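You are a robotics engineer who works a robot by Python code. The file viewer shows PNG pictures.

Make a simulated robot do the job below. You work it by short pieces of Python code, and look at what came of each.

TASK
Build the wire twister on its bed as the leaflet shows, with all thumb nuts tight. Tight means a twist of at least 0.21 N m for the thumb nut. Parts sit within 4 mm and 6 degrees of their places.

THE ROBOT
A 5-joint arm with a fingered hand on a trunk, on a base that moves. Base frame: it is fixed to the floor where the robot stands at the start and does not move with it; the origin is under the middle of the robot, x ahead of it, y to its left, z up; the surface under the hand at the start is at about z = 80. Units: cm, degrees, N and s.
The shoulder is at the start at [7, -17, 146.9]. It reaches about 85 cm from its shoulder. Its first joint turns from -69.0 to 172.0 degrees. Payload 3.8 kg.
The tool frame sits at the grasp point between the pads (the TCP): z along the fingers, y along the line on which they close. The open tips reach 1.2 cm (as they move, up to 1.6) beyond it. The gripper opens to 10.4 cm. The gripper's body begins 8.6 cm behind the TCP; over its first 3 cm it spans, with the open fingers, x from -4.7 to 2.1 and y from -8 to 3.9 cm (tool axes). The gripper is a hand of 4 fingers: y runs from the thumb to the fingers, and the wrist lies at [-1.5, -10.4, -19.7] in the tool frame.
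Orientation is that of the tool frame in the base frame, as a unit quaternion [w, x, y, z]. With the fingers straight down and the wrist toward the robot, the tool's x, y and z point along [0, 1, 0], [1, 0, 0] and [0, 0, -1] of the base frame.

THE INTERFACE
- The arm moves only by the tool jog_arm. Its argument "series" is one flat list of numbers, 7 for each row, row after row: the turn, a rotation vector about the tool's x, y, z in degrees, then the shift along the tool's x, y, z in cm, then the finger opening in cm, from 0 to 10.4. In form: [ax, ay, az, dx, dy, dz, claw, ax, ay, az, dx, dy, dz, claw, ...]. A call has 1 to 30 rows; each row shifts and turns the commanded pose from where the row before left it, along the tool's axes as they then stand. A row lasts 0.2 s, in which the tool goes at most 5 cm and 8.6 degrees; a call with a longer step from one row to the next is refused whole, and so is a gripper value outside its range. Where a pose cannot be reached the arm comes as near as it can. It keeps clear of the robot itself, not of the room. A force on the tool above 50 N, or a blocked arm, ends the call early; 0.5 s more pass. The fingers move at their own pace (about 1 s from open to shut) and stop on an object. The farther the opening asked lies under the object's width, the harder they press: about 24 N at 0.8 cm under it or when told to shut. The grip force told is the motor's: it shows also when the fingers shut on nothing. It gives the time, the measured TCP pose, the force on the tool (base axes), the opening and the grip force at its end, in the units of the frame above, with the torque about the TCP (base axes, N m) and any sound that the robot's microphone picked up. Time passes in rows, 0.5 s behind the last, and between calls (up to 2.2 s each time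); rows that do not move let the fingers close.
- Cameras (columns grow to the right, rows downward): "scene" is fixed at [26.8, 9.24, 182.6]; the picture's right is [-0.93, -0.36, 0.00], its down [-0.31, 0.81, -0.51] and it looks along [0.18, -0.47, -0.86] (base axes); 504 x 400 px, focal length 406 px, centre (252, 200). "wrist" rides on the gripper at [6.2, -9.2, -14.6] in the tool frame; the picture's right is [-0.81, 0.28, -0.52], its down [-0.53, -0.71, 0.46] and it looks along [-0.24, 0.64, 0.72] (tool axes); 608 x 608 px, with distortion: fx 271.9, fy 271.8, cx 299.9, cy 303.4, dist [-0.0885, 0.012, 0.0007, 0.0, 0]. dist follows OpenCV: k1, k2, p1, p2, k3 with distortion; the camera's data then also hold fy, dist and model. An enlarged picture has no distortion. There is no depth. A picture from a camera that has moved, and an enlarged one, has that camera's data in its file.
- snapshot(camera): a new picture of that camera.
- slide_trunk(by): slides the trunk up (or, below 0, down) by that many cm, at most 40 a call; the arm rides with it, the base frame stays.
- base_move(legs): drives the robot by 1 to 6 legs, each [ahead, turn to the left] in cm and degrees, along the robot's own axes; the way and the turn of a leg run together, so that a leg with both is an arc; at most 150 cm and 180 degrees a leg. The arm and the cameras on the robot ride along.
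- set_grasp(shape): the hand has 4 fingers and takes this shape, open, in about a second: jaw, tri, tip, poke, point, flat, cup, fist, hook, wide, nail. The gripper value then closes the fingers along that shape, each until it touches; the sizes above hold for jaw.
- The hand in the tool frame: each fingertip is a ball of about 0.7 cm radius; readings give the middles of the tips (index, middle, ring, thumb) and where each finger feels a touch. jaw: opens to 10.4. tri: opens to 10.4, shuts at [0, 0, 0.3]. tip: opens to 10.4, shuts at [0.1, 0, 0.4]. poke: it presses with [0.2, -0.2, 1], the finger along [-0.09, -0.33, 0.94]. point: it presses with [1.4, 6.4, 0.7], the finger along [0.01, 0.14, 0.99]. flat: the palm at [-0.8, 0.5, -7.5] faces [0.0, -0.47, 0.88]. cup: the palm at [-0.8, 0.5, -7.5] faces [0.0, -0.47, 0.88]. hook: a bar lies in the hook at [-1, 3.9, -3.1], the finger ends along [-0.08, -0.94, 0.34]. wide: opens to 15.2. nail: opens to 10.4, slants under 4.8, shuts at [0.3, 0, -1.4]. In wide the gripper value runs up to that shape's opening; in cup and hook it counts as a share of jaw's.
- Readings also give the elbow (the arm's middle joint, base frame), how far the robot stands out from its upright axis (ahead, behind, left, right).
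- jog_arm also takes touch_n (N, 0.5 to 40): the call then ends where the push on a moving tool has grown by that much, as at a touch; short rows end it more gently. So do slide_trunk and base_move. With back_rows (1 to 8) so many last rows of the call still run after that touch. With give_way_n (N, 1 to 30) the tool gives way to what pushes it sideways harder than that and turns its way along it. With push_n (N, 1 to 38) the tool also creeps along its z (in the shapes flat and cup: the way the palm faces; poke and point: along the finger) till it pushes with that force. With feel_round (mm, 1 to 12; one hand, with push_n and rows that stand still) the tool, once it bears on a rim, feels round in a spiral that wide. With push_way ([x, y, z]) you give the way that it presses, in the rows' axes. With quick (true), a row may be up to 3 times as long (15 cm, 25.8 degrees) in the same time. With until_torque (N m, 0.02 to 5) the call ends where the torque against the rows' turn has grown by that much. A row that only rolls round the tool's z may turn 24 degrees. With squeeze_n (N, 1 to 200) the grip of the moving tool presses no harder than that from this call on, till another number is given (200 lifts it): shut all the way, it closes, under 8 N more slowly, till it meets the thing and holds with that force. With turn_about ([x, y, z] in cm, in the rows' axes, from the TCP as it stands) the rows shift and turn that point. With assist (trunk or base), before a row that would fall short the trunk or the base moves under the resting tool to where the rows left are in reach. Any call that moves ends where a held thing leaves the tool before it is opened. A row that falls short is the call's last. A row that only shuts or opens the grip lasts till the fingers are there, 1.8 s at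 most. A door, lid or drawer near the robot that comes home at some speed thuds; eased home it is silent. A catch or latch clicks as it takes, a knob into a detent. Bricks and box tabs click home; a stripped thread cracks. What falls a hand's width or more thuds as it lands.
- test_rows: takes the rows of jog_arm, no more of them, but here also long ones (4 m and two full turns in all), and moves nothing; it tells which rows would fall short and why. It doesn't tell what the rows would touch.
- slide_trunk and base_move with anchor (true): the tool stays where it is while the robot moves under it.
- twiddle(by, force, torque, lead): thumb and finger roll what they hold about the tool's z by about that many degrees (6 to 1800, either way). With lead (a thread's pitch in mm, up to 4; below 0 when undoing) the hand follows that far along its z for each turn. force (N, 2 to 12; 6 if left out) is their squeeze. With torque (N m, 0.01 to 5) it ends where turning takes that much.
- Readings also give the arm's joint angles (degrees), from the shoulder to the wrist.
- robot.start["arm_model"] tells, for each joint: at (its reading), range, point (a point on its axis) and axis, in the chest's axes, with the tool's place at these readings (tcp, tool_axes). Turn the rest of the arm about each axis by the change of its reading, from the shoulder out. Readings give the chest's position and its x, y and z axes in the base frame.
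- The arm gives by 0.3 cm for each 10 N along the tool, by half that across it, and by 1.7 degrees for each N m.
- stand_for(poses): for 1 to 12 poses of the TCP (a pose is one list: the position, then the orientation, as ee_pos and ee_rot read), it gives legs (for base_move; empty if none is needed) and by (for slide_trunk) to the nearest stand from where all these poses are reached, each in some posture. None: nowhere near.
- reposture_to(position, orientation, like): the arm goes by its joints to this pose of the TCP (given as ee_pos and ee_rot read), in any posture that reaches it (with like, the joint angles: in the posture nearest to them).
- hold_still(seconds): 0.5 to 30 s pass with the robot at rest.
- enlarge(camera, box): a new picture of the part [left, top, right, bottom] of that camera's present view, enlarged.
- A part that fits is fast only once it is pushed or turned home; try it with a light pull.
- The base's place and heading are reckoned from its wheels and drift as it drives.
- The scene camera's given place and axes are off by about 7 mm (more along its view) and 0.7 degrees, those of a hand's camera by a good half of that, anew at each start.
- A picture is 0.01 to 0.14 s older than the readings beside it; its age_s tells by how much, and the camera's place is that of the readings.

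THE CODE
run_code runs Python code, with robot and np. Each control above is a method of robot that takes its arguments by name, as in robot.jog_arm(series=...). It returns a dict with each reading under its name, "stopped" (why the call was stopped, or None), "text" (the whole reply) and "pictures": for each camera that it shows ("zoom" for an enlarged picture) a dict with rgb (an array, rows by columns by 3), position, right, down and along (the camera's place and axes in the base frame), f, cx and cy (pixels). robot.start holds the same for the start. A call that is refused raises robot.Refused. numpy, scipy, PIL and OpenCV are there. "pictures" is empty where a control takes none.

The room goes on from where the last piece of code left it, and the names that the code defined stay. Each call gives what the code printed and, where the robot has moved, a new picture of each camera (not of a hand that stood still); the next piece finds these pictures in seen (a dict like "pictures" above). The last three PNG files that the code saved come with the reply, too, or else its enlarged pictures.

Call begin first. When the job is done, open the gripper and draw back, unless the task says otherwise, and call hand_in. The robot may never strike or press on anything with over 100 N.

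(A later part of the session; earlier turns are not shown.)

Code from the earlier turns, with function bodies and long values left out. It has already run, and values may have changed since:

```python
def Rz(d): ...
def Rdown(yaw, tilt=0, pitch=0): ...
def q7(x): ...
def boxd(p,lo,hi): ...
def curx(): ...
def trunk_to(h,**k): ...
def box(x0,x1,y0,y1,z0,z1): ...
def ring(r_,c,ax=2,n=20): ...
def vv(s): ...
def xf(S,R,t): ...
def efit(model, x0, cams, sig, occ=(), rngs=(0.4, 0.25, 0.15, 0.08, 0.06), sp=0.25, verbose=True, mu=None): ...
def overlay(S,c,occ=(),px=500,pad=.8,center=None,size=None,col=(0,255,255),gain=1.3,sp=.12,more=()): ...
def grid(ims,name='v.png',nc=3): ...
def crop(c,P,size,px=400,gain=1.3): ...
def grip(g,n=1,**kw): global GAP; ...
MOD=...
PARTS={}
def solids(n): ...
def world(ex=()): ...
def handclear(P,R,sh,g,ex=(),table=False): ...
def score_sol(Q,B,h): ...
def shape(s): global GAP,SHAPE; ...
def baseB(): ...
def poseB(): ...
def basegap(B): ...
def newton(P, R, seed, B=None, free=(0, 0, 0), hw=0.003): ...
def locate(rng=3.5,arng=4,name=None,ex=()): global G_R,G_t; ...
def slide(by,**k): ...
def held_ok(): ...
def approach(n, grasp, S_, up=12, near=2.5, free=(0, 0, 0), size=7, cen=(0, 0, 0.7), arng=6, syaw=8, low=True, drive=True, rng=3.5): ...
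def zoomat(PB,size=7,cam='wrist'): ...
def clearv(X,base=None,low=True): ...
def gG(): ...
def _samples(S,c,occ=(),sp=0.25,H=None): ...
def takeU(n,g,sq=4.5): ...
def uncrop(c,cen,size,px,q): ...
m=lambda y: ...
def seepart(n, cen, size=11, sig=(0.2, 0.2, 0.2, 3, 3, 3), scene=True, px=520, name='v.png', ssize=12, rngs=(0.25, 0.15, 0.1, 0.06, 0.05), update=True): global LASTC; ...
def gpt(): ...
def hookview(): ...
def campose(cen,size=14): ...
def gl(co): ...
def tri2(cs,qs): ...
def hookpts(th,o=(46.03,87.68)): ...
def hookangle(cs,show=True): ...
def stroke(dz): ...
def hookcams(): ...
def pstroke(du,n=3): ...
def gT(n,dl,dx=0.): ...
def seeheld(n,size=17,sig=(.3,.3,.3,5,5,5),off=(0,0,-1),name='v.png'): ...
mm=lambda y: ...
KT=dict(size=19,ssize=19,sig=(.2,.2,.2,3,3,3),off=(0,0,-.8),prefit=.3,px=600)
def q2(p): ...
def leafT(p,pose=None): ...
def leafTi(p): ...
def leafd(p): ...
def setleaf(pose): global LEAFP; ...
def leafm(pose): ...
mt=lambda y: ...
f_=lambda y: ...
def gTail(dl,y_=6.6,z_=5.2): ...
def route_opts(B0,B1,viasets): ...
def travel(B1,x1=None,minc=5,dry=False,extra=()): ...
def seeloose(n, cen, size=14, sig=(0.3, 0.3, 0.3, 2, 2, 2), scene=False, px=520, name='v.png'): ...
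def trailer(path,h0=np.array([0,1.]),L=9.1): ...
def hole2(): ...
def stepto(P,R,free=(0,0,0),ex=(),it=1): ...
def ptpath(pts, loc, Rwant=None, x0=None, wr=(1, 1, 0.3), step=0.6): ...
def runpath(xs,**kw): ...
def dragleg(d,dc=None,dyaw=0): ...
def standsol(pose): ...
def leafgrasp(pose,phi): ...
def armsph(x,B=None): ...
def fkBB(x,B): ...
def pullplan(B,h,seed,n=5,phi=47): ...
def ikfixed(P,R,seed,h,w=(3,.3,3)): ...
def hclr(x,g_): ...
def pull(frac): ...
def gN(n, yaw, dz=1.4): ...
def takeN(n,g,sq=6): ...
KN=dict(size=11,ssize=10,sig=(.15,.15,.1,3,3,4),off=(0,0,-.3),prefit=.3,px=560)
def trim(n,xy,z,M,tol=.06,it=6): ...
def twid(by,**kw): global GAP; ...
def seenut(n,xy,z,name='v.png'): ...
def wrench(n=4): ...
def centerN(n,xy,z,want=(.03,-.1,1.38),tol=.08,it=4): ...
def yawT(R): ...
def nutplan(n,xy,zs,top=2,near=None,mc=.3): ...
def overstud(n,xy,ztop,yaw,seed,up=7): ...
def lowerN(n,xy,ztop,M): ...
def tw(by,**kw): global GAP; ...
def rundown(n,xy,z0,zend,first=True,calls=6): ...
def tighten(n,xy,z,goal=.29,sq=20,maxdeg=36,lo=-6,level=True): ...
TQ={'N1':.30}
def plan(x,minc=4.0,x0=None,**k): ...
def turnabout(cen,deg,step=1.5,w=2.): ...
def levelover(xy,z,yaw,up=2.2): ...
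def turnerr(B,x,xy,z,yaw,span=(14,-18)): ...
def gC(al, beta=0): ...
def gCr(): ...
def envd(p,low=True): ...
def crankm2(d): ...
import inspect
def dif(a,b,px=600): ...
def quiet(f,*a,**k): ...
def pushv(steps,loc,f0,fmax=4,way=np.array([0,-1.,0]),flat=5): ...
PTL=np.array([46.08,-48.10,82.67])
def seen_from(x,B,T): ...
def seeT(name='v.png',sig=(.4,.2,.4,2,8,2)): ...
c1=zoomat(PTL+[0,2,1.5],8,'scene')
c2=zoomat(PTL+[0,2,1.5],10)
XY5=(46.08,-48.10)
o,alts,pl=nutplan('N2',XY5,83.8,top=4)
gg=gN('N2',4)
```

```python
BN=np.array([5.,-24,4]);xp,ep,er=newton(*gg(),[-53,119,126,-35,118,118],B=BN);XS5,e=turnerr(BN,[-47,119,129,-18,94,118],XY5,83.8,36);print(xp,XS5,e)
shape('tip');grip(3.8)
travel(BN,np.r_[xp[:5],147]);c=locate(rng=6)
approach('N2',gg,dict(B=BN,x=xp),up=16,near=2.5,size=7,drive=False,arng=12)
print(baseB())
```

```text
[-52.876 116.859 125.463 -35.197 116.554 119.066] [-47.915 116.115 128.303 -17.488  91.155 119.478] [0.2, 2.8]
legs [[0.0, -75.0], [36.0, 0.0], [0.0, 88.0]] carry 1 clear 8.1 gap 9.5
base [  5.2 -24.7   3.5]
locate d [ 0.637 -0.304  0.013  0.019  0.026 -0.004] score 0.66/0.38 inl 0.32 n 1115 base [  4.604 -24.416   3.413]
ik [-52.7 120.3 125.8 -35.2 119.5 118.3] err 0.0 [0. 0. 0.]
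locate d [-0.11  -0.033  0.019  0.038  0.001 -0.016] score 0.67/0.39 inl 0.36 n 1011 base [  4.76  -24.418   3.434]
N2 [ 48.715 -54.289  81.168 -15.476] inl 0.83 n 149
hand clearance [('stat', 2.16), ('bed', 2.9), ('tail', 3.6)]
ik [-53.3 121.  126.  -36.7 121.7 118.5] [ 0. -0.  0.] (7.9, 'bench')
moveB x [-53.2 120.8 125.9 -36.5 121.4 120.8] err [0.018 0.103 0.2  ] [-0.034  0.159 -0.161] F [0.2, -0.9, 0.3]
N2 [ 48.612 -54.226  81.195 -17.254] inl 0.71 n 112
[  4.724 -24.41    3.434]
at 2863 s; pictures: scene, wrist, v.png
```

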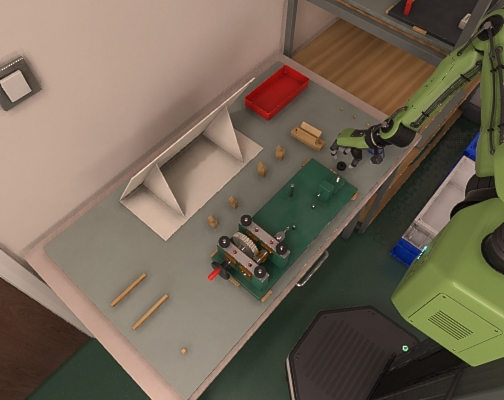

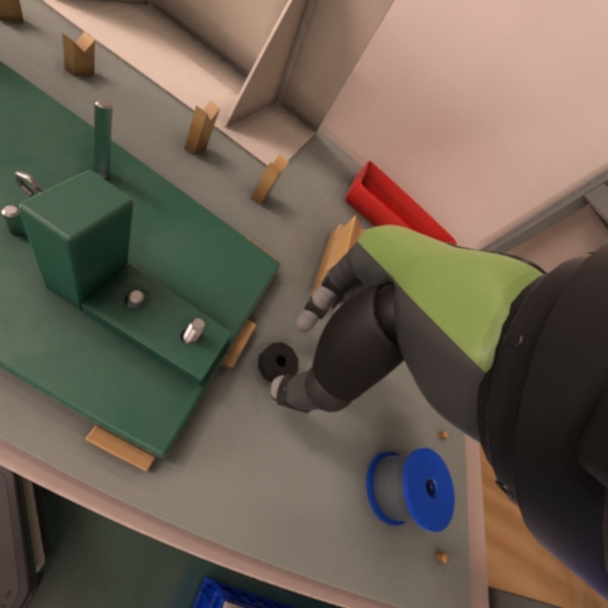

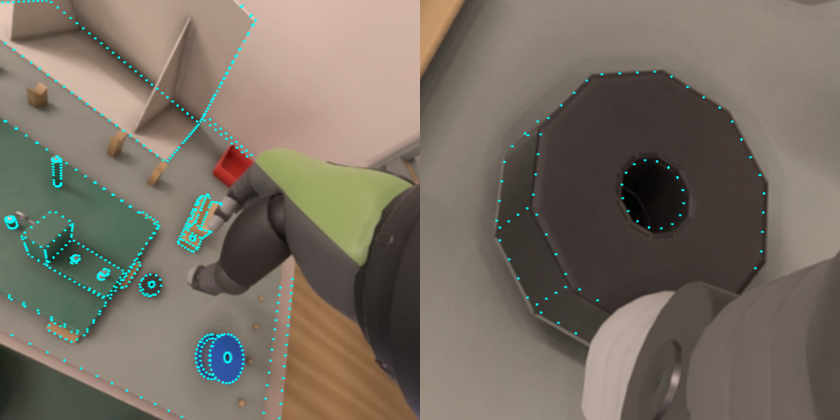

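```python
takeN('N2',gg)
```

```text
in tool [ 0.11 -0.03  2.61] inl 0.70
in tool [ 0.14 -0.18  2.47] inl 0.76
in tool [ 0.01 -0.04  2.49] inl 0.73
yaw off [ 0.095 -0.064 -1.639]
82.91:(-0.3 0.1 -0.3) 82.65:(-0.0 0.2 -0.1) 82.56:(0.3 0.0 -0.0) 82.50:(-0.5 -0.1 -0.3) 82.50:(-0.1 -0.4 -0.1) 82.44:(-0.2 0.4 1.3)
closed 2.18 6.4 ['fingertips: [[-0.04, 1.8, 0.36], [-0.92, -0.38, -5.63], [-2.52, -0.47, -6.49], [0.02, -2.06, 0.28]]', 'touch: [[0.02, 1.39, 0.52], -, -, [0.04, -1.39, 0.29]]'] [ 0.177  0.07  -0.17 ]
inhand [0.01 0.07 1.31] d [-0.04  0.12 -0.09 -0.67 -0.14  1.61] inl 0.79 n 121
   tilt [-0.1 -0.7  0. ] gap 2.18 ['touch: [[-0.06, 1.41, 0.41], -, -, [0.09, -1.36, 0.29]]']
at 2879 s; pictures: scene, wrist, v.png
```

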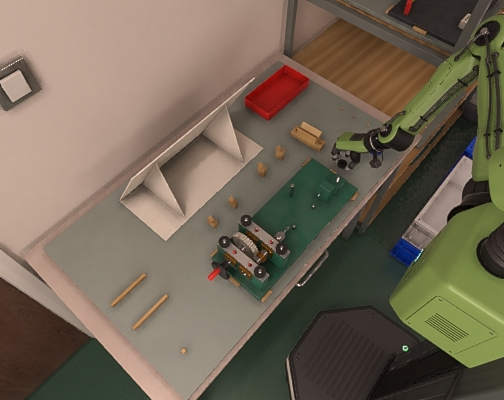

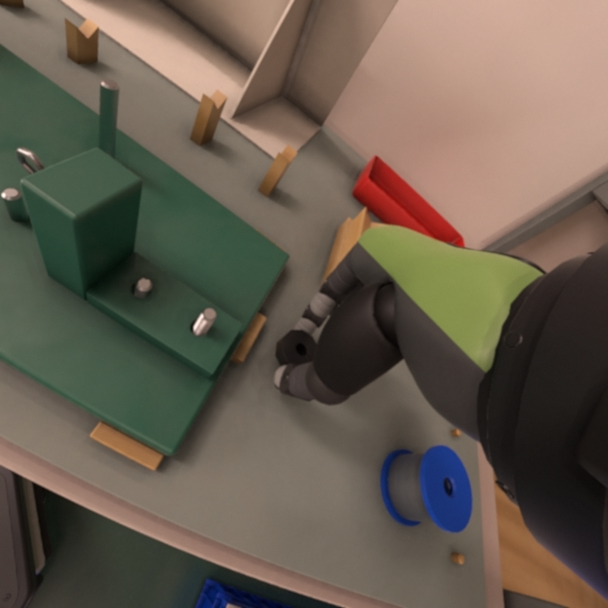

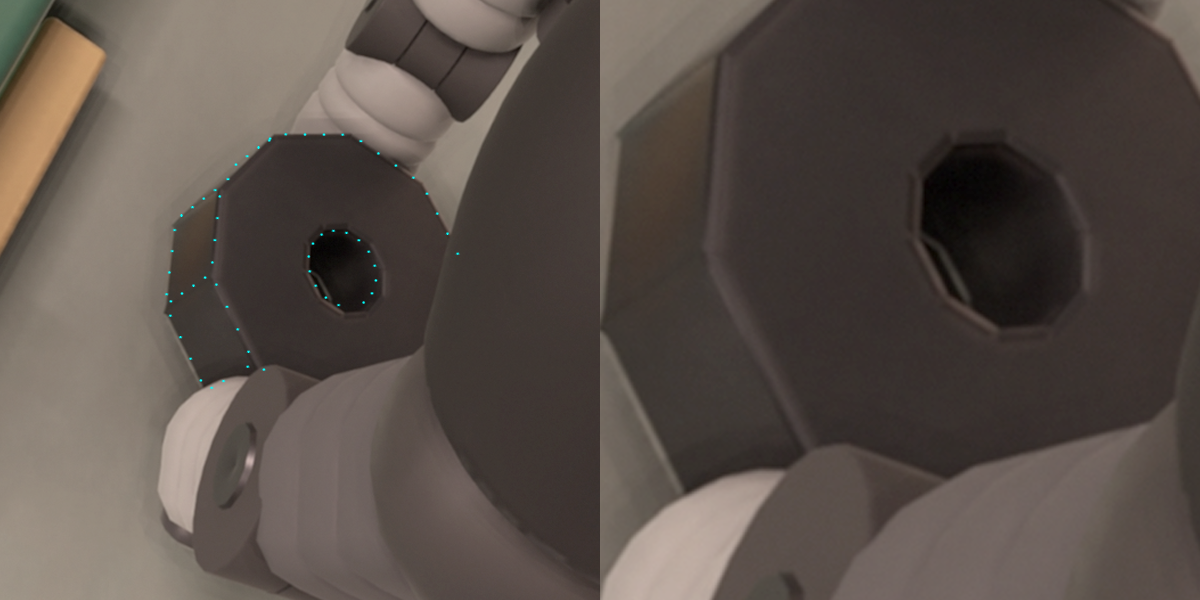

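```python
slide(15);held_ok()
M5=overstud('N2',XY5,85.78,36,XS5,up=10)
print(curx(),handclear(*poseB(),'tip',2.2,['N2']))
```

```text
gap 2.18 ['touch: [[0.03, 1.35, 0.46], -, -, [0.15, -1.34, 0.34]]']
ik [-47.  119.6 129.3 -17.6  94.2 120.8] err 0.0 [-0. -0.  0.]
upright path: tilt 1 clear 7.0
gap 2.27 ['touch: [[0.03, 1.29, 0.36], -, -, [0.06, -1.39, 0.35]]']
locate d [ 0.149 -0.069 -0.095 -0.041  0.073 -0.114] score 0.65/0.43 inl 0.29 n 2061 base [  4.593 -24.412   3.547]
inhand [0.03 0.05 1.28] d [ 0.02 -0.02 -0.03 -0.98 -0.24 -1.96] inl 0.81 n 121
   tilt [ 0.5 -0.9  0. ] gap 2.27 ['touch: [[0.02, 1.33, 0.43], -, -, [0.02, -1.37, 0.25]]']
moveB x [-47.7 121.2 128.9 -18.2  97.3 122.9] err [-0.068 -0.022  0.032] [-0.146 -0.132 -0.225] F [0.2, -0.5, -0.4]
cam [ 0.   -0.03  0.02  0.01  0.   -0.07] inl 0.66 | inhand [-0.    0.03  1.25] d [-0.03 -0.02 -0.03  1.59 -2.09  1.02] inl 0.60 n 274
   part at [ 46.059 -48.099  86.234] need dp [ 0.021 -0.001 -0.004] drot [ 2.508 -0.278  0.   ]
cam [ 0.07  0.04  0.01  0.01 -0.   -0.02] inl 0.60 | inhand [-0.02  0.1   1.36] d [-0.01  0.07  0.1   0.92  0.37  0.09] inl 0.62 n 279
   part at [ 46.045 -48.239  86.205] need dp [0.035 0.139 0.025] drot [ 0.455 -0.806  0.   ]
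cam [ 0.06  0.07  0.01 -0.    0.    0.02] inl 0.66 | inhand [-0.01  0.09  1.36] d [ 0.01 -0.01  0.   -0.18  0.16  0.57] inl 0.74 n 111
cam [ 0.11 -0.06  0.01 -0.01  0.    0.02] inl 0.72 | inhand [-0.    0.09  1.36] d [ 0.   -0.   -0.   -0.35  0.16  0.4 ] inl 0.77 n 114
left [ 0.04 -0.03 -0.46] tilt [ 0.   0.6 -0. ]
[-46.9  118.2  128.   -15.9   95.5  120.91] [('bed', 1.34), ('tail', 2.8), ('stat', 5.24)]
at 2891 s; pictures: scene, wrist, v.png
```

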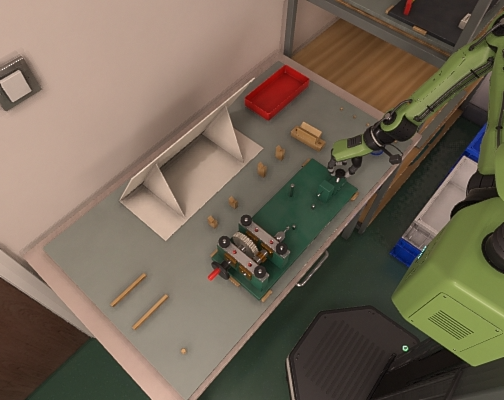

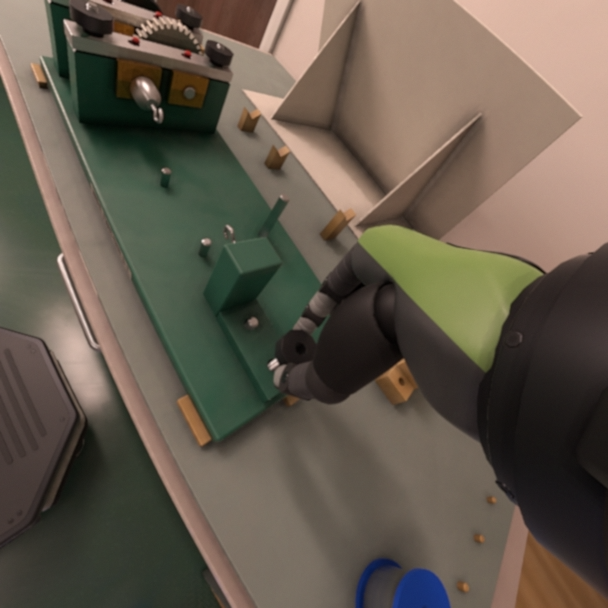

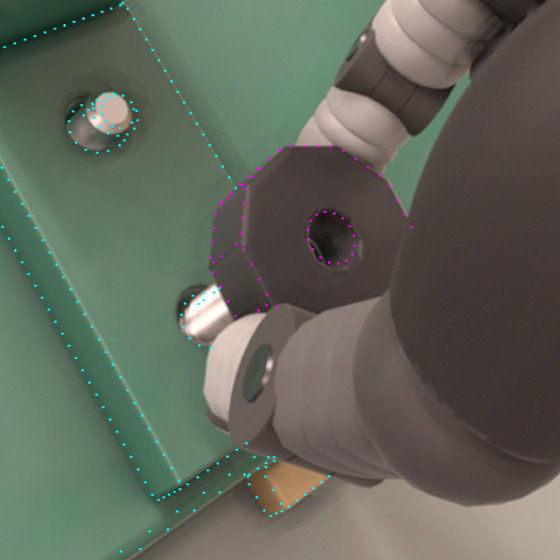

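```python
M5=lowerN('N2',XY5,85.78,M5);held_ok()
```

```text
87.46:(0.3 -0.1 -0.2) 87.24:(0.0 -0.1 -0.4) 87.15:(0.2 0.2 -0.1) 87.09:(0.6 -0.4 -0.3) 86.87:(-0.0 0.5 -0.5) 86.80:(0.1 0.1 0.2) 86.80:(0.3 0.2 0.0)
86.79:(0.2 0.0 0.2) 86.25:(-0.3 0.4 0.1) 86.19:(0.4 1.0 0.7) 85.96:(0.1 1.2 0.4)
85.94:(-0.0 1.8 -0.1) 85.81:(-0.0 2.2 -1.1) 85.81:(0.1 2.5 -1.3) 85.75:(-0.4 0.9 1.5) 85.70:(-1.2 0.6 3.8)
cam [ 0.   -0.04 -0.01 -0.01  0.01  0.03] inl 0.74 | inhand [0.01 0.08 1.24] d [ 0.02 -0.01 -0.12 -0.63 -2.22 -1.65] inl 0.65 n 274
   part at [ 46.035 -47.984  84.468] need dp [ 0.045 -0.116  1.312] drot [0. 0. 0.]
gap 2.12 ['touch: [[-0.01, 1.47, 0.42], -, -, [0.1, -1.37, 0.34]]']
at 2910 s; pictures: scene, wrist, v.png
```

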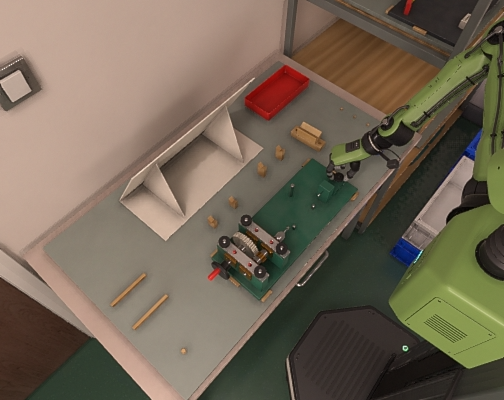

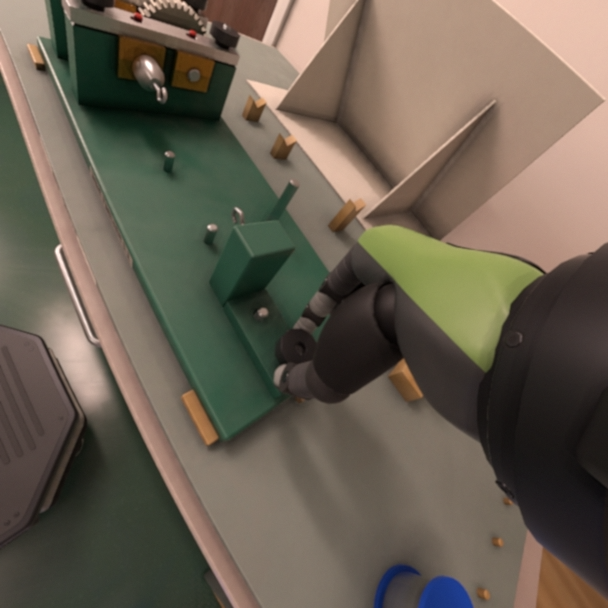

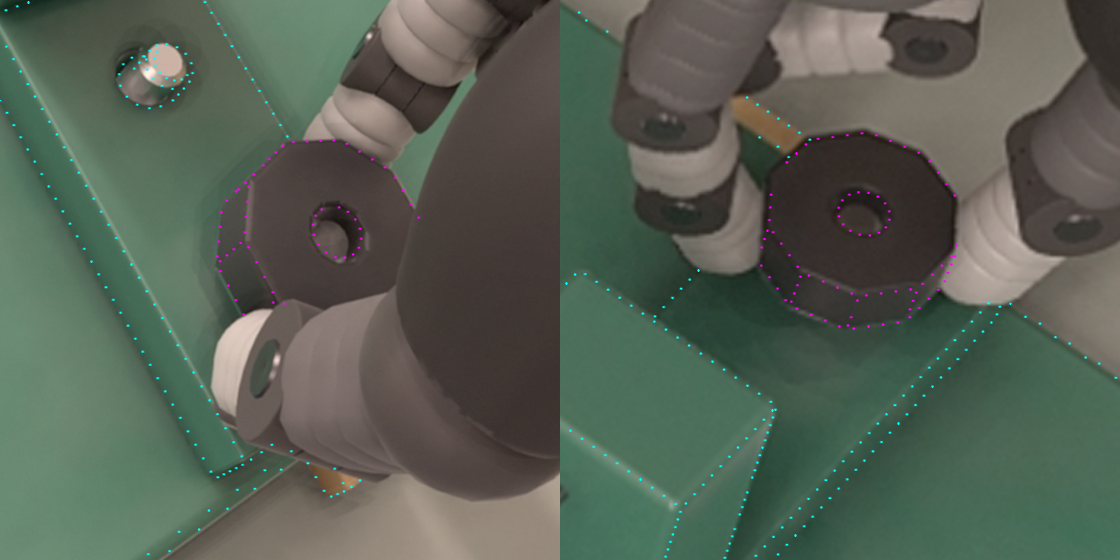

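```python
zn=rundown('N2',XY5,84.47,83.9,first=True,calls=5);print(zn)
```

```text
twiddle: ['finger_gap: 2.8', 'fingers rolled: 399.0', 'strokes: 10']
N2 at [ 46.08 -48.1   84.15   2.3 ] inl 0.54 in tool [-0.05  0.2   1.5 ] tilt [1.6 1.1 0. ]
twiddle: ['finger_gap: 2.59', 'fingers rolled: 400.0', 'strokes: 10']
N2 at [ 46.08 -48.1   84.    15.33] inl 0.58 in tool [ 0.14 -0.19  1.29] tilt [1.6 1.  0. ]
twiddle: ['finger_gap: 3.29', 'fingers rolled: 380.0', 'strokes: 10', 'stopped: it turns too hard, or the strokes slip, at about 0.17 N m']
N2 at [ 46.08 -48.1   83.89   0.37] inl 0.51 in tool [ 0.06 -0.13  1.58] tilt [1.8 1.1 0. ]
83.89072119772261
at 2979 s; pictures: scene, wrist, v.png
```

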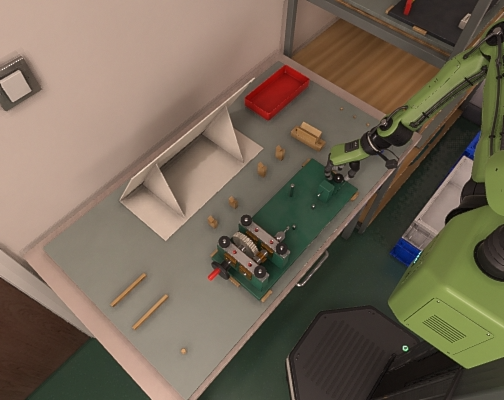

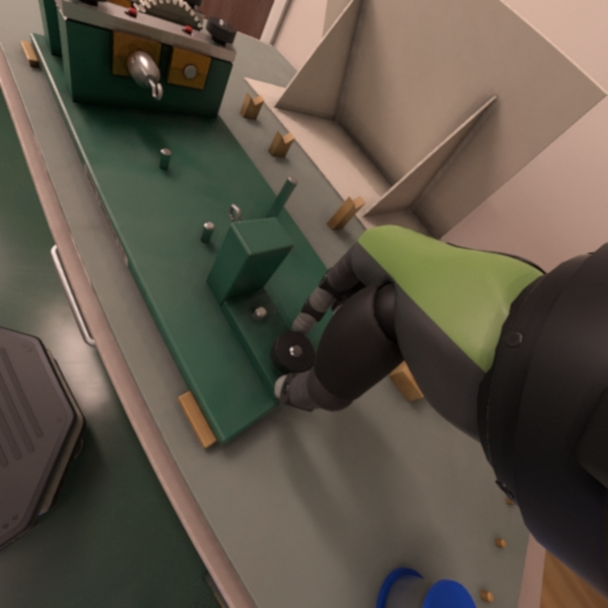

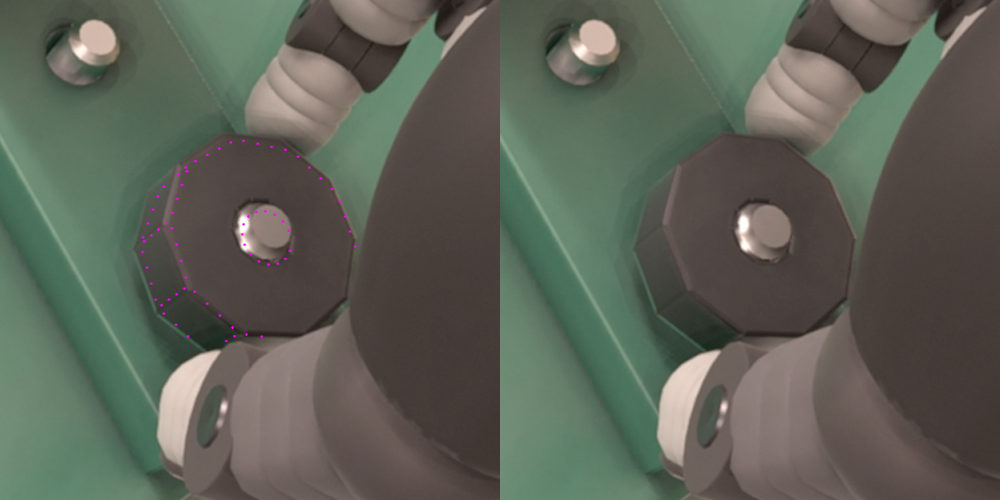

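```python
P,R=seepart('tail',PTL+[0,3,2.5],size=18,sig=(.15,.15,.05,.3,.3,1.5),scene=True,ssize=16,name='w.png',px=600)
print(PARTS['tail'])
P,R=seenut('N2',XY5,83.9)
```

```text
cam [-0.    0.23  0.01 -0.   -0.02  0.06] inl 0.51 | part moved [-0.03 -0.02  0.05  0.12 -0.15 -0.46] inl 0.52 n 807
{'k': 'tail', 'p': array([ 45.987, -48.022,  82.717]), 'R': array([[ 1.   ,  0.008, -0.003],
       [-0.008,  1.   , -0.002],
       [ 0.003,  0.002,  1.   ]]), 'on': True}
N2 at [ 46.08 -48.1   83.98  -0.27] inl 0.49 in tool [ 0.09 -0.21  1.45] tilt [1.8 1.1 0. ]
at 2979 s; pictures: w.png, v.png
```

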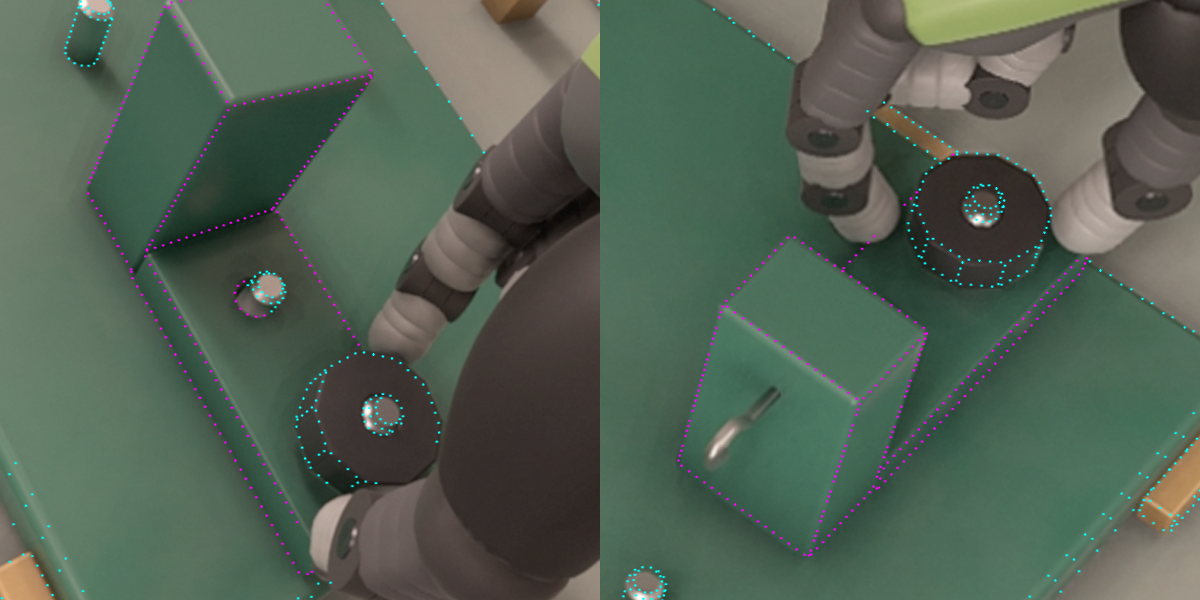

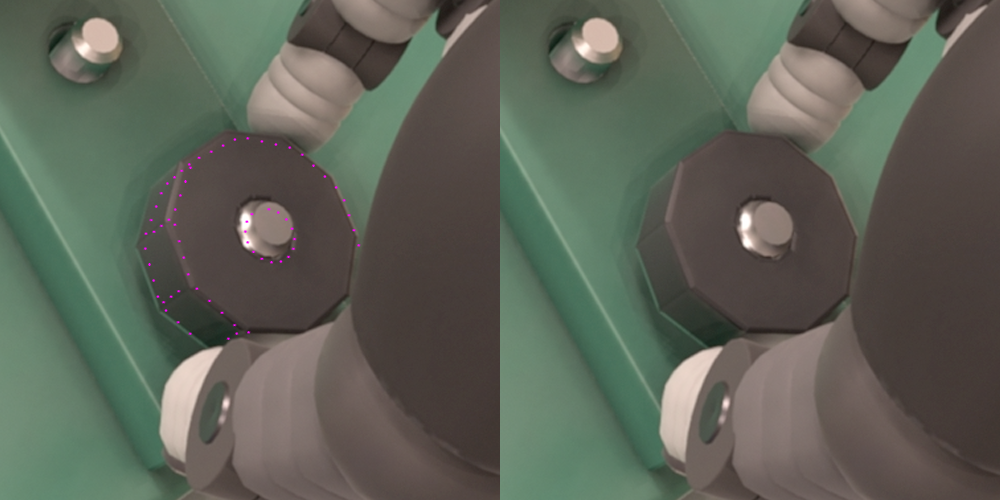

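```python
def tailm(d):
    w,w2,hf,y0,y1,y2,H=d
    return [box(-w,w,y1,y2,0,H),box(-w2,w2,y0,y1,0,hf),ring(.47,(0,3.733,hf),n=16)]
a=PARTS['tail'];d0=np.array([1.744,1.76,1.06,-2.08,5.642,7.951,6.275])
near=[s_ for s_ in world(['tail']) if not isinstance(s_,tuple) and boxd(PTL,s_.min(0),s_.max(0))<9]
y=efit(lambda y:xf(tailm(d0+y[3:]),Rz(y[2]),np.r_[45.99+y[0],-48.05+y[1],82.67]),np.zeros(10),LASTC,[.1,.1,1.,.1,.1,.1,.15,.15,.15,.1],occ=near,rngs=(.2,.12,.08,.05,.05),sp=.1,verbose=False)
print(y[:3],d0+y[3:],efit.inl)
MOD['tail']=tailm(d0+y[3:]);a.update(p=np.r_[45.99+y[0],-48.05+y[1],82.67],R=Rz(y[2]))
P,R=seenut('N2',XY5,83.9)
```

```text
[-0.018  0.008 -0.546] [ 1.762  1.794  1.135 -1.981  5.669  7.938  6.335] 0.5930680359435173
N2 at [ 46.08 -48.1   83.95  -0.83] inl 0.49 in tool [ 0.07 -0.19  1.5 ] tilt [1.8 1.1 0. ]
at 2979 s; pictures: v.png
```

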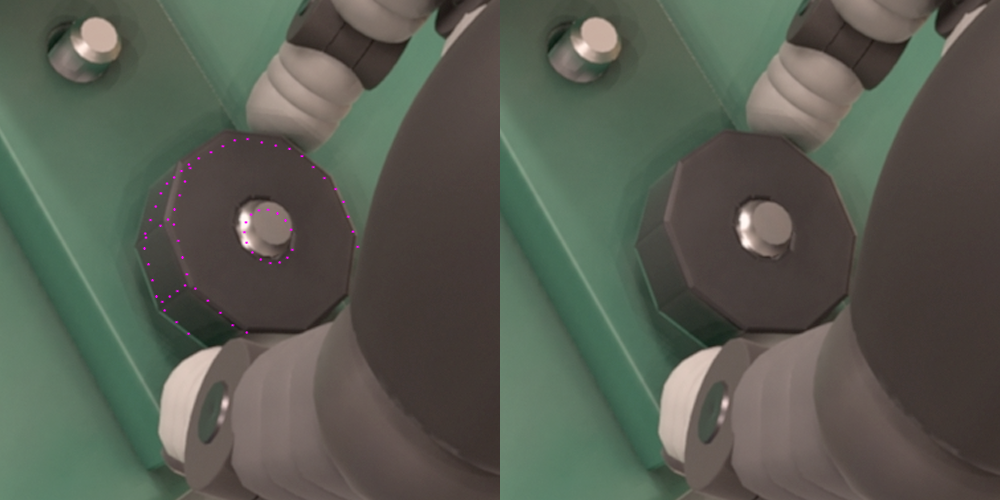

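```python
XY5=(46.04,-47.985)
P,R=seenut('N2',XY5,83.9,name='w.png');z5=PARTS['N2']['p'][2]
levelover(XY5,z5,36)
centerN('N2',XY5,z5)
r=tw(120,force=9)
P,R=seenut('N2',XY5,z5)
```

```text
N2 at [ 46.04 -47.99  83.98   8.11] inl 0.83 in tool [ 0.24 -0.14  1.46] tilt [1.8 1.1 0. ]
moveB x [-46.7 119.2 129.1 -17.2  94.  120.8] err [ 0.142  0.094 -0.119] [-0.032 -0.11  -0.144] F [0.2, 0.4, -0.3]
N2 at [ 46.04 -48.    83.98   9.51] inl 0.69 in tool [0.   0.09 1.79] tilt [-0.   0.3  0. ]
N2 at [ 46.04 -48.    83.98   5.86] inl 0.87 in tool [ 0.09 -0.19  1.6 ] tilt [-0.   0.2  0. ]
N2 at [ 46.04 -48.    84.     8.  ] inl 0.88 in tool [ 0.   -0.05  1.6 ] tilt [-0.   0.4  0. ]
twiddle: ['finger_gap: 2.82', 'fingers rolled: 64.0', 'strokes: 2', 'stopped: it turns too hard, or the strokes slip, at about 0.24 N m']
N2 at [ 46.04 -48.    83.97  22.72] inl 0.84 in tool [0.01 0.01 1.43] tilt [-0.   0.4  0. ]
at 2993 s; pictures: scene, wrist, w.png, v.png
```

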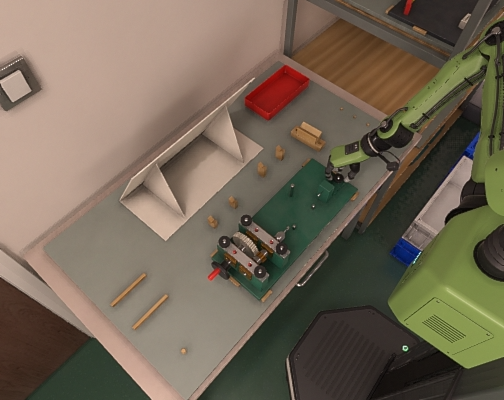

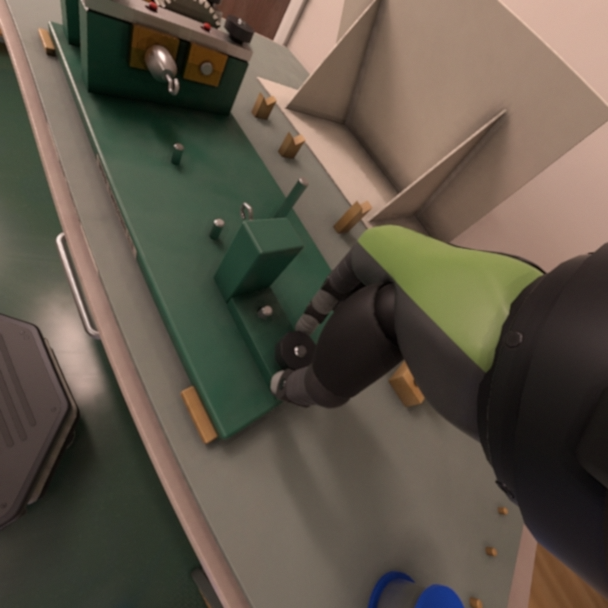

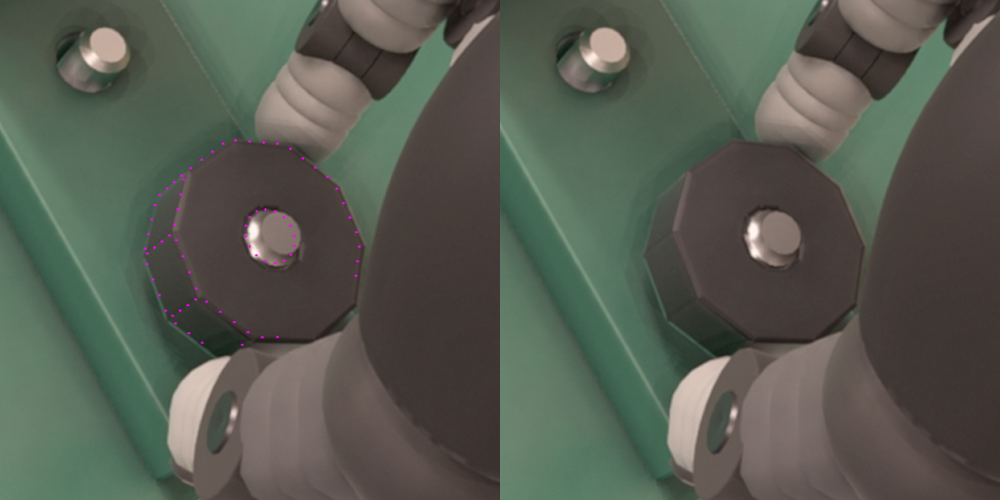

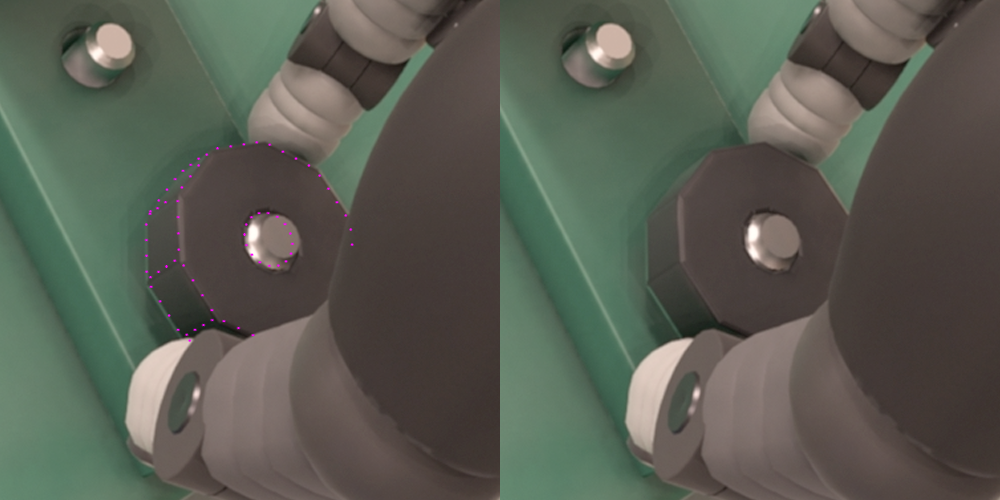

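```python
res=tighten('N2',XY5,83.97,sq=24,maxdeg=33,lo=-16,goal=.30);print(res)
```

```text
N2 at [ 46.04 -48.    83.96  24.87] inl 0.76 in tool [-0.    0.01  1.45] tilt [-0.   0.2  0. ]
back 7 [('tail', 0.56), ('bed', 1.22)] [('tail', 0.56)]
N2 at [ 46.04 -48.    83.97  22.69] inl 0.86 in tool [ 0.04 -0.05  1.39] tilt [-0.4 -0.  -0. ]
closed 2.08 24.6 [-2.7  0.8  0.1] [-0.01 -0.02  0.  ] ['touch: [[-0.1, 1.3, 0.36], -, -, [-0.04, -1.54, 0.3]]']
3.0 deg: twist 0.050 F [-1.4  3.2 -0. ] 24.3 ['touch: [[-0.09, 1.43, 0.44], -, -, [-0.08, -1.47, 0.28]]'] 
6.0 deg: twist 0.067 F [-1.7  4.   0. ] 24.2 ['touch: [[0.04, 1.37, 0.39], -, -, [-0.11, -1.49, 0.24]]'] 
9.0 deg: twist 0.153 F [-0.5  6.1 -0.2] 23.7 ['touch: [[-0.06, 1.39, 0.42], -, -, [0.04, -1.41, 0.3]]'] 
12.0 deg: twist 0.213 F [-1.   5.2  0. ] 24.0 ['touch: [[-0.02, 1.34, 0.33], -, -, [0.02, -1.39, 0.23]]'] 
13.5 deg: twist 0.207 F [-0.6  5.2  0. ] 24.0 ['touch: [[0.02, 1.48, 0.45], -, -, [0.08, -1.3, 0.31]]'] 
16.5 deg: twist 0.273 F [-1.9  7.3 -0. ] 23.8 ['touch: [[-0.04, 1.4, 0.31], -, -, [0.03, -1.43, 0.2]]'] 
18.0 deg: twist 0.270 F [-0.1  6.8  0.2] 24.2 ['touch: [[-0.01, 1.41, 0.4], -, -, [0.28, -1.4, 0.29]]'] 
19.5 deg: twist 0.263 F [0.  7.  0.1] 23.9 ['touch: [[0.01, 1.28, 0.45], -, -, [0.14, -1.44, 0.29]]'] 
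21.0 deg: twist 0.283 F [-0.7  6.5  0.1] 23.8 ['touch: [[0.04, 1.31, 0.42], -, -, [0.23, -1.36, 0.3]]'] 
22.5 deg: twist 0.296 F [ 1.8 10.7 -0.1] 24.0 ['touch: [[0.02, 1.32, 0.45], -, -, [0.17, -1.37, 0.32]]'] 
24.0 deg: twist 0.286 F [ 1.8 11.9  0.2] 23.4 ['touch: [[-0.03, 1.37, 0.39], -, -, [0.14, -1.26, 0.26]]'] 
25.5 deg: twist 0.304 F [ 2.4 13.2 -0.1] 23.8 ['touch: [[-0.1, 1.4, 0.46], -, -, [0.13, -1.28, 0.3]]'] 
N2 at [ 46.04 -47.98  83.97  17.59] inl 0.80 in tool [-0.36  0.17  1.5 ] tilt [-0.2  2.4  0. ]
nut turned by 5.1
0.3042857142857143
at 3037 s; pictures: scene, wrist, v.png
```

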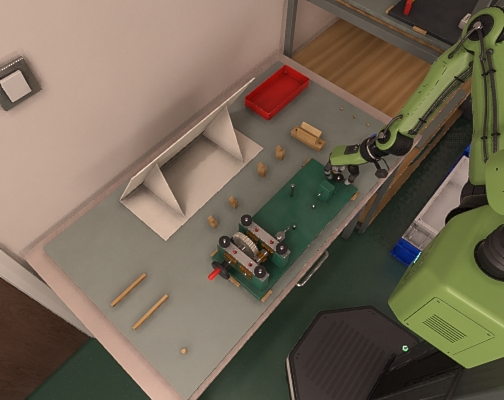

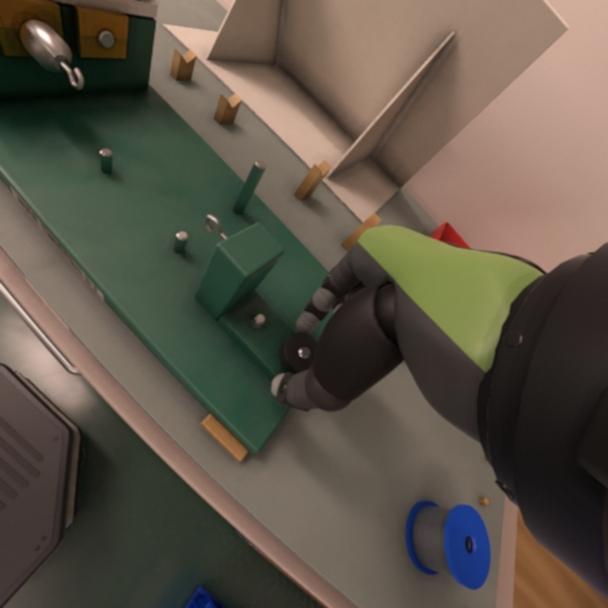

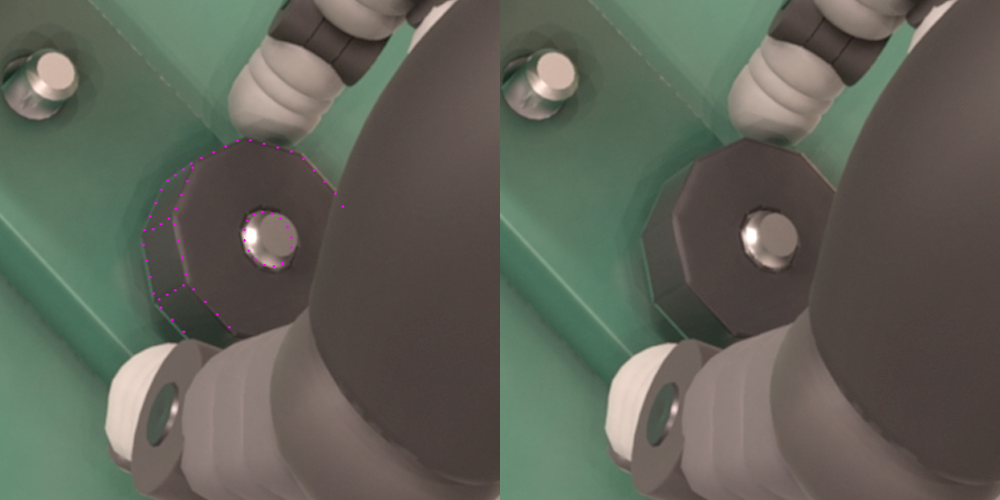

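```python
levelover(XY5,83.97,36)
centerN('N2',XY5,83.97)
res=tighten('N2',XY5,83.97,sq=24,maxdeg=27,lo=-16,goal=.32);print(res)
```

```text
moveB x [-46.5 119.3 128.8 -16.5  94.2 120.7] err [ 0.112  0.007 -0.02 ] [-0.426 -0.235 -0.304] F [0.5, 0.7, 0.2]
N2 at [ 46.04 -47.98  83.96  16.25] inl 0.92 in tool [-0.02 -0.26  1.61] tilt [0.4 0.2 0. ]
N2 at [ 46.04 -48.    83.95  17.26] inl 0.71 in tool [0.08 0.03 1.72] tilt [0.4 0.2 0. ]
N2 at [ 46.04 -48.    83.96  17.04] inl 0.77 in tool [-0.03 -0.17  1.62] tilt [0.4 0.2 0. ]
N2 at [ 46.04 -47.98  83.95  15.96] inl 0.95 in tool [ 0.02 -0.12  1.48] tilt [0.4 0.2 0. ]
N2 at [ 46.04 -47.98  83.95  17.54] inl 0.90 in tool [ 0.01 -0.14  1.49] tilt [0.4 0.2 0. ]
back -1 [('tail', 0.57), ('bed', 1.22)] [('tail', 0.57)]
N2 at [ 46.04 -47.98  83.95  15.75] inl 0.96 in tool [ 0.03 -0.13  1.5 ] tilt [0.3 0.2 0. ]
closed 2.22 21.9 [-2.4  2.3  0.1] [ 0.02 -0.03 -0.02] ['touch: [[0.13, 1.27, 0.36], -, -, [-0.05, -1.41, 0.41]]']
3.0 deg: twist 0.064 F [-2.1  5.2 -0. ] 24.3 ['touch: [[0.09, 1.31, 0.39], -, -, [0.15, -1.37, 0.15]]'] 
6.0 deg: twist 0.094 F [-1.2  5.7  0.1] 23.9 ['touch: [[0.06, 1.3, 0.37], -, -, [0.1, -1.44, 0.17]]'] 
9.0 deg: twist 0.138 F [-0.5  7.1  0.2] 23.9 ['touch: [[0.1, 1.34, 0.36], -, -, [0.13, -1.44, 0.17]]'] 
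12.0 deg: twist 0.194 F [-0.5  7.9 -0. ] 23.7 ['touch: [[0.06, 1.23, 0.47], -, -, [0.1, -1.3, 0.17]]'] 
15.0 deg: twist 0.272 F [-0.6 12.6 -0.1] 23.9 ['touch: [[-0.12, 1.28, 0.46], -, -, [0.19, -1.32, 0.25]]'] 
16.5 deg: twist 0.191 F [-0.5 13.7  0. ] 24.5 ['touch: [[-0.06, 1.35, 0.41], -, -, [0.09, -1.19, 0.17]]'] 
19.5 deg: twist 0.204 F [-1.8 12.3  0. ] 24.1 ['touch: [[-0.13, 1.4, 0.29], -, -, [-0.01, -1.24, 0.17]]'] 
22.5 deg: twist 0.303 F [-0.4 14.3  0. ] 23.8 ['touch: [[0.02, 1.4, 0.27], -, -, [0.11, -1.32, 0.16]]'] 
N2 at [ 46.04 -47.97  83.98  10.98] inl 0.75 in tool [-0.41  0.16  1.59] tilt [0.4 1.8 0. ]
nut turned by 4.8
0.3032142857142857
at 3076 s; pictures: scene, wrist, v.png
```

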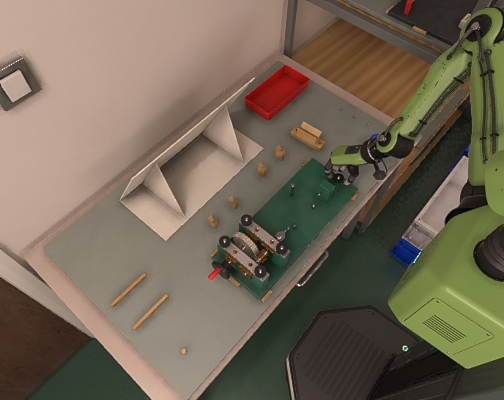

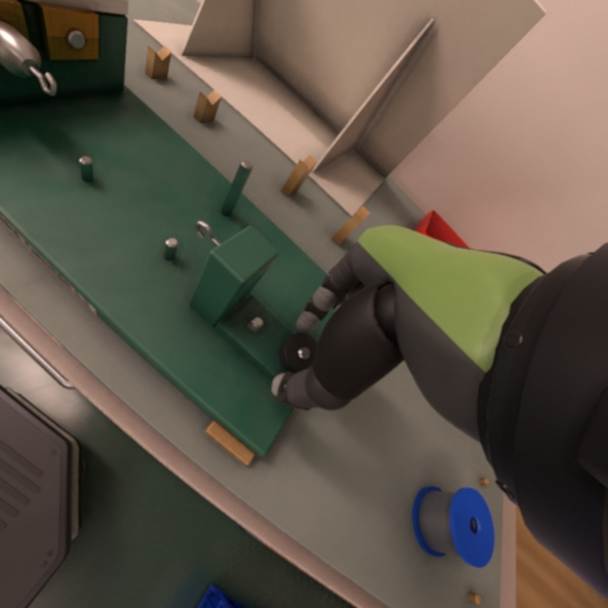

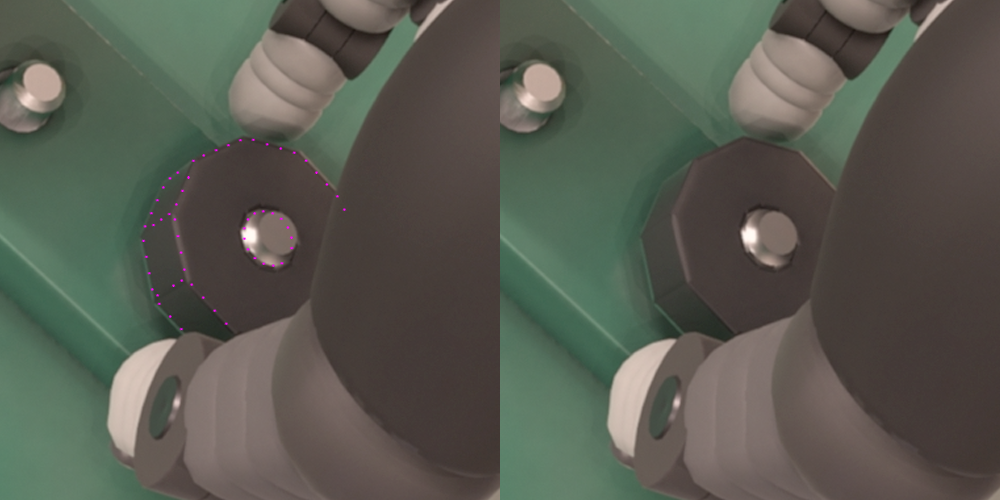

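```python
TQ['N2']=.30
slide(22);c=locate(rng=2)
for k in ('spool','guide'):
    print(k,PARTS[k])
    for s in MOD[PARTS[k]['k']]: v_=vv(s);print('   ',type(s).__name__,v_.min(0).round(2),v_.max(0).round(2))
cs=[zoomat(PARTS['spool']['p']+[0,0,2],9),zoomat(PARTS['spool']['p']+[0,0,2],9,'scene'),zoomat(PARTS['guide']['p']+[0,0,2],14,'scene')]
grid([overlay(solids('spool'),cs[0],px=500,sp=.25),overlay(solids('spool'),cs[1],px=500,sp=.25),overlay(solids('guide'),cs[2],px=500,sp=.25)])
```

```text
locate d [-0.202 -0.018 -0.059  0.004  0.026  0.161] score 0.63/0.39 inl 0.27 n 1795 base [  4.862 -24.368   3.387]
spool {'k': 'spool', 'p': array([ 44.916, -67.586,  81.15 ]), 'R': array([[1., 0., 0.],
       [0., 1., 0.],
       [0., 0., 1.]])}
    ndarray [-2.7 -2.7  0. ] [2.7 2.7 0.3]
    ndarray [-2.2 -2.2  0.3] [2.2 2.2 3.7]
    ndarray [-2.7 -2.7  3.7] [2.7 2.7 4. ]
    tuple [-0.55 -0.54  4.  ] [0.55 0.54 4.  ]
guide {'k': 'guide', 'p': array([ 62.8  , -55.958,  81.15 ]), 'R': array([[-0.069, -0.998,  0.   ],
       [ 0.998, -0.069,  0.   ],
       [ 0.   ,  0.   ,  1.   ]])}
    ndarray [-1.6 -5.5  0. ] [1.6 5.5 1.9]
    ndarray [ 0.  -3.4  1.9] [1.6  3.4  5.12]
    ndarray [-1.6 -3.4  1.9] [0.   3.4  5.12]
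    tuple [-0.48  3.85  1.9 ] [0.48 4.78 1.9 ]
    tuple [-0.48 -4.78  1.9 ] [ 0.48 -3.85  1.9 ]
at 3079 s; pictures: scene, wrist, v.png
```

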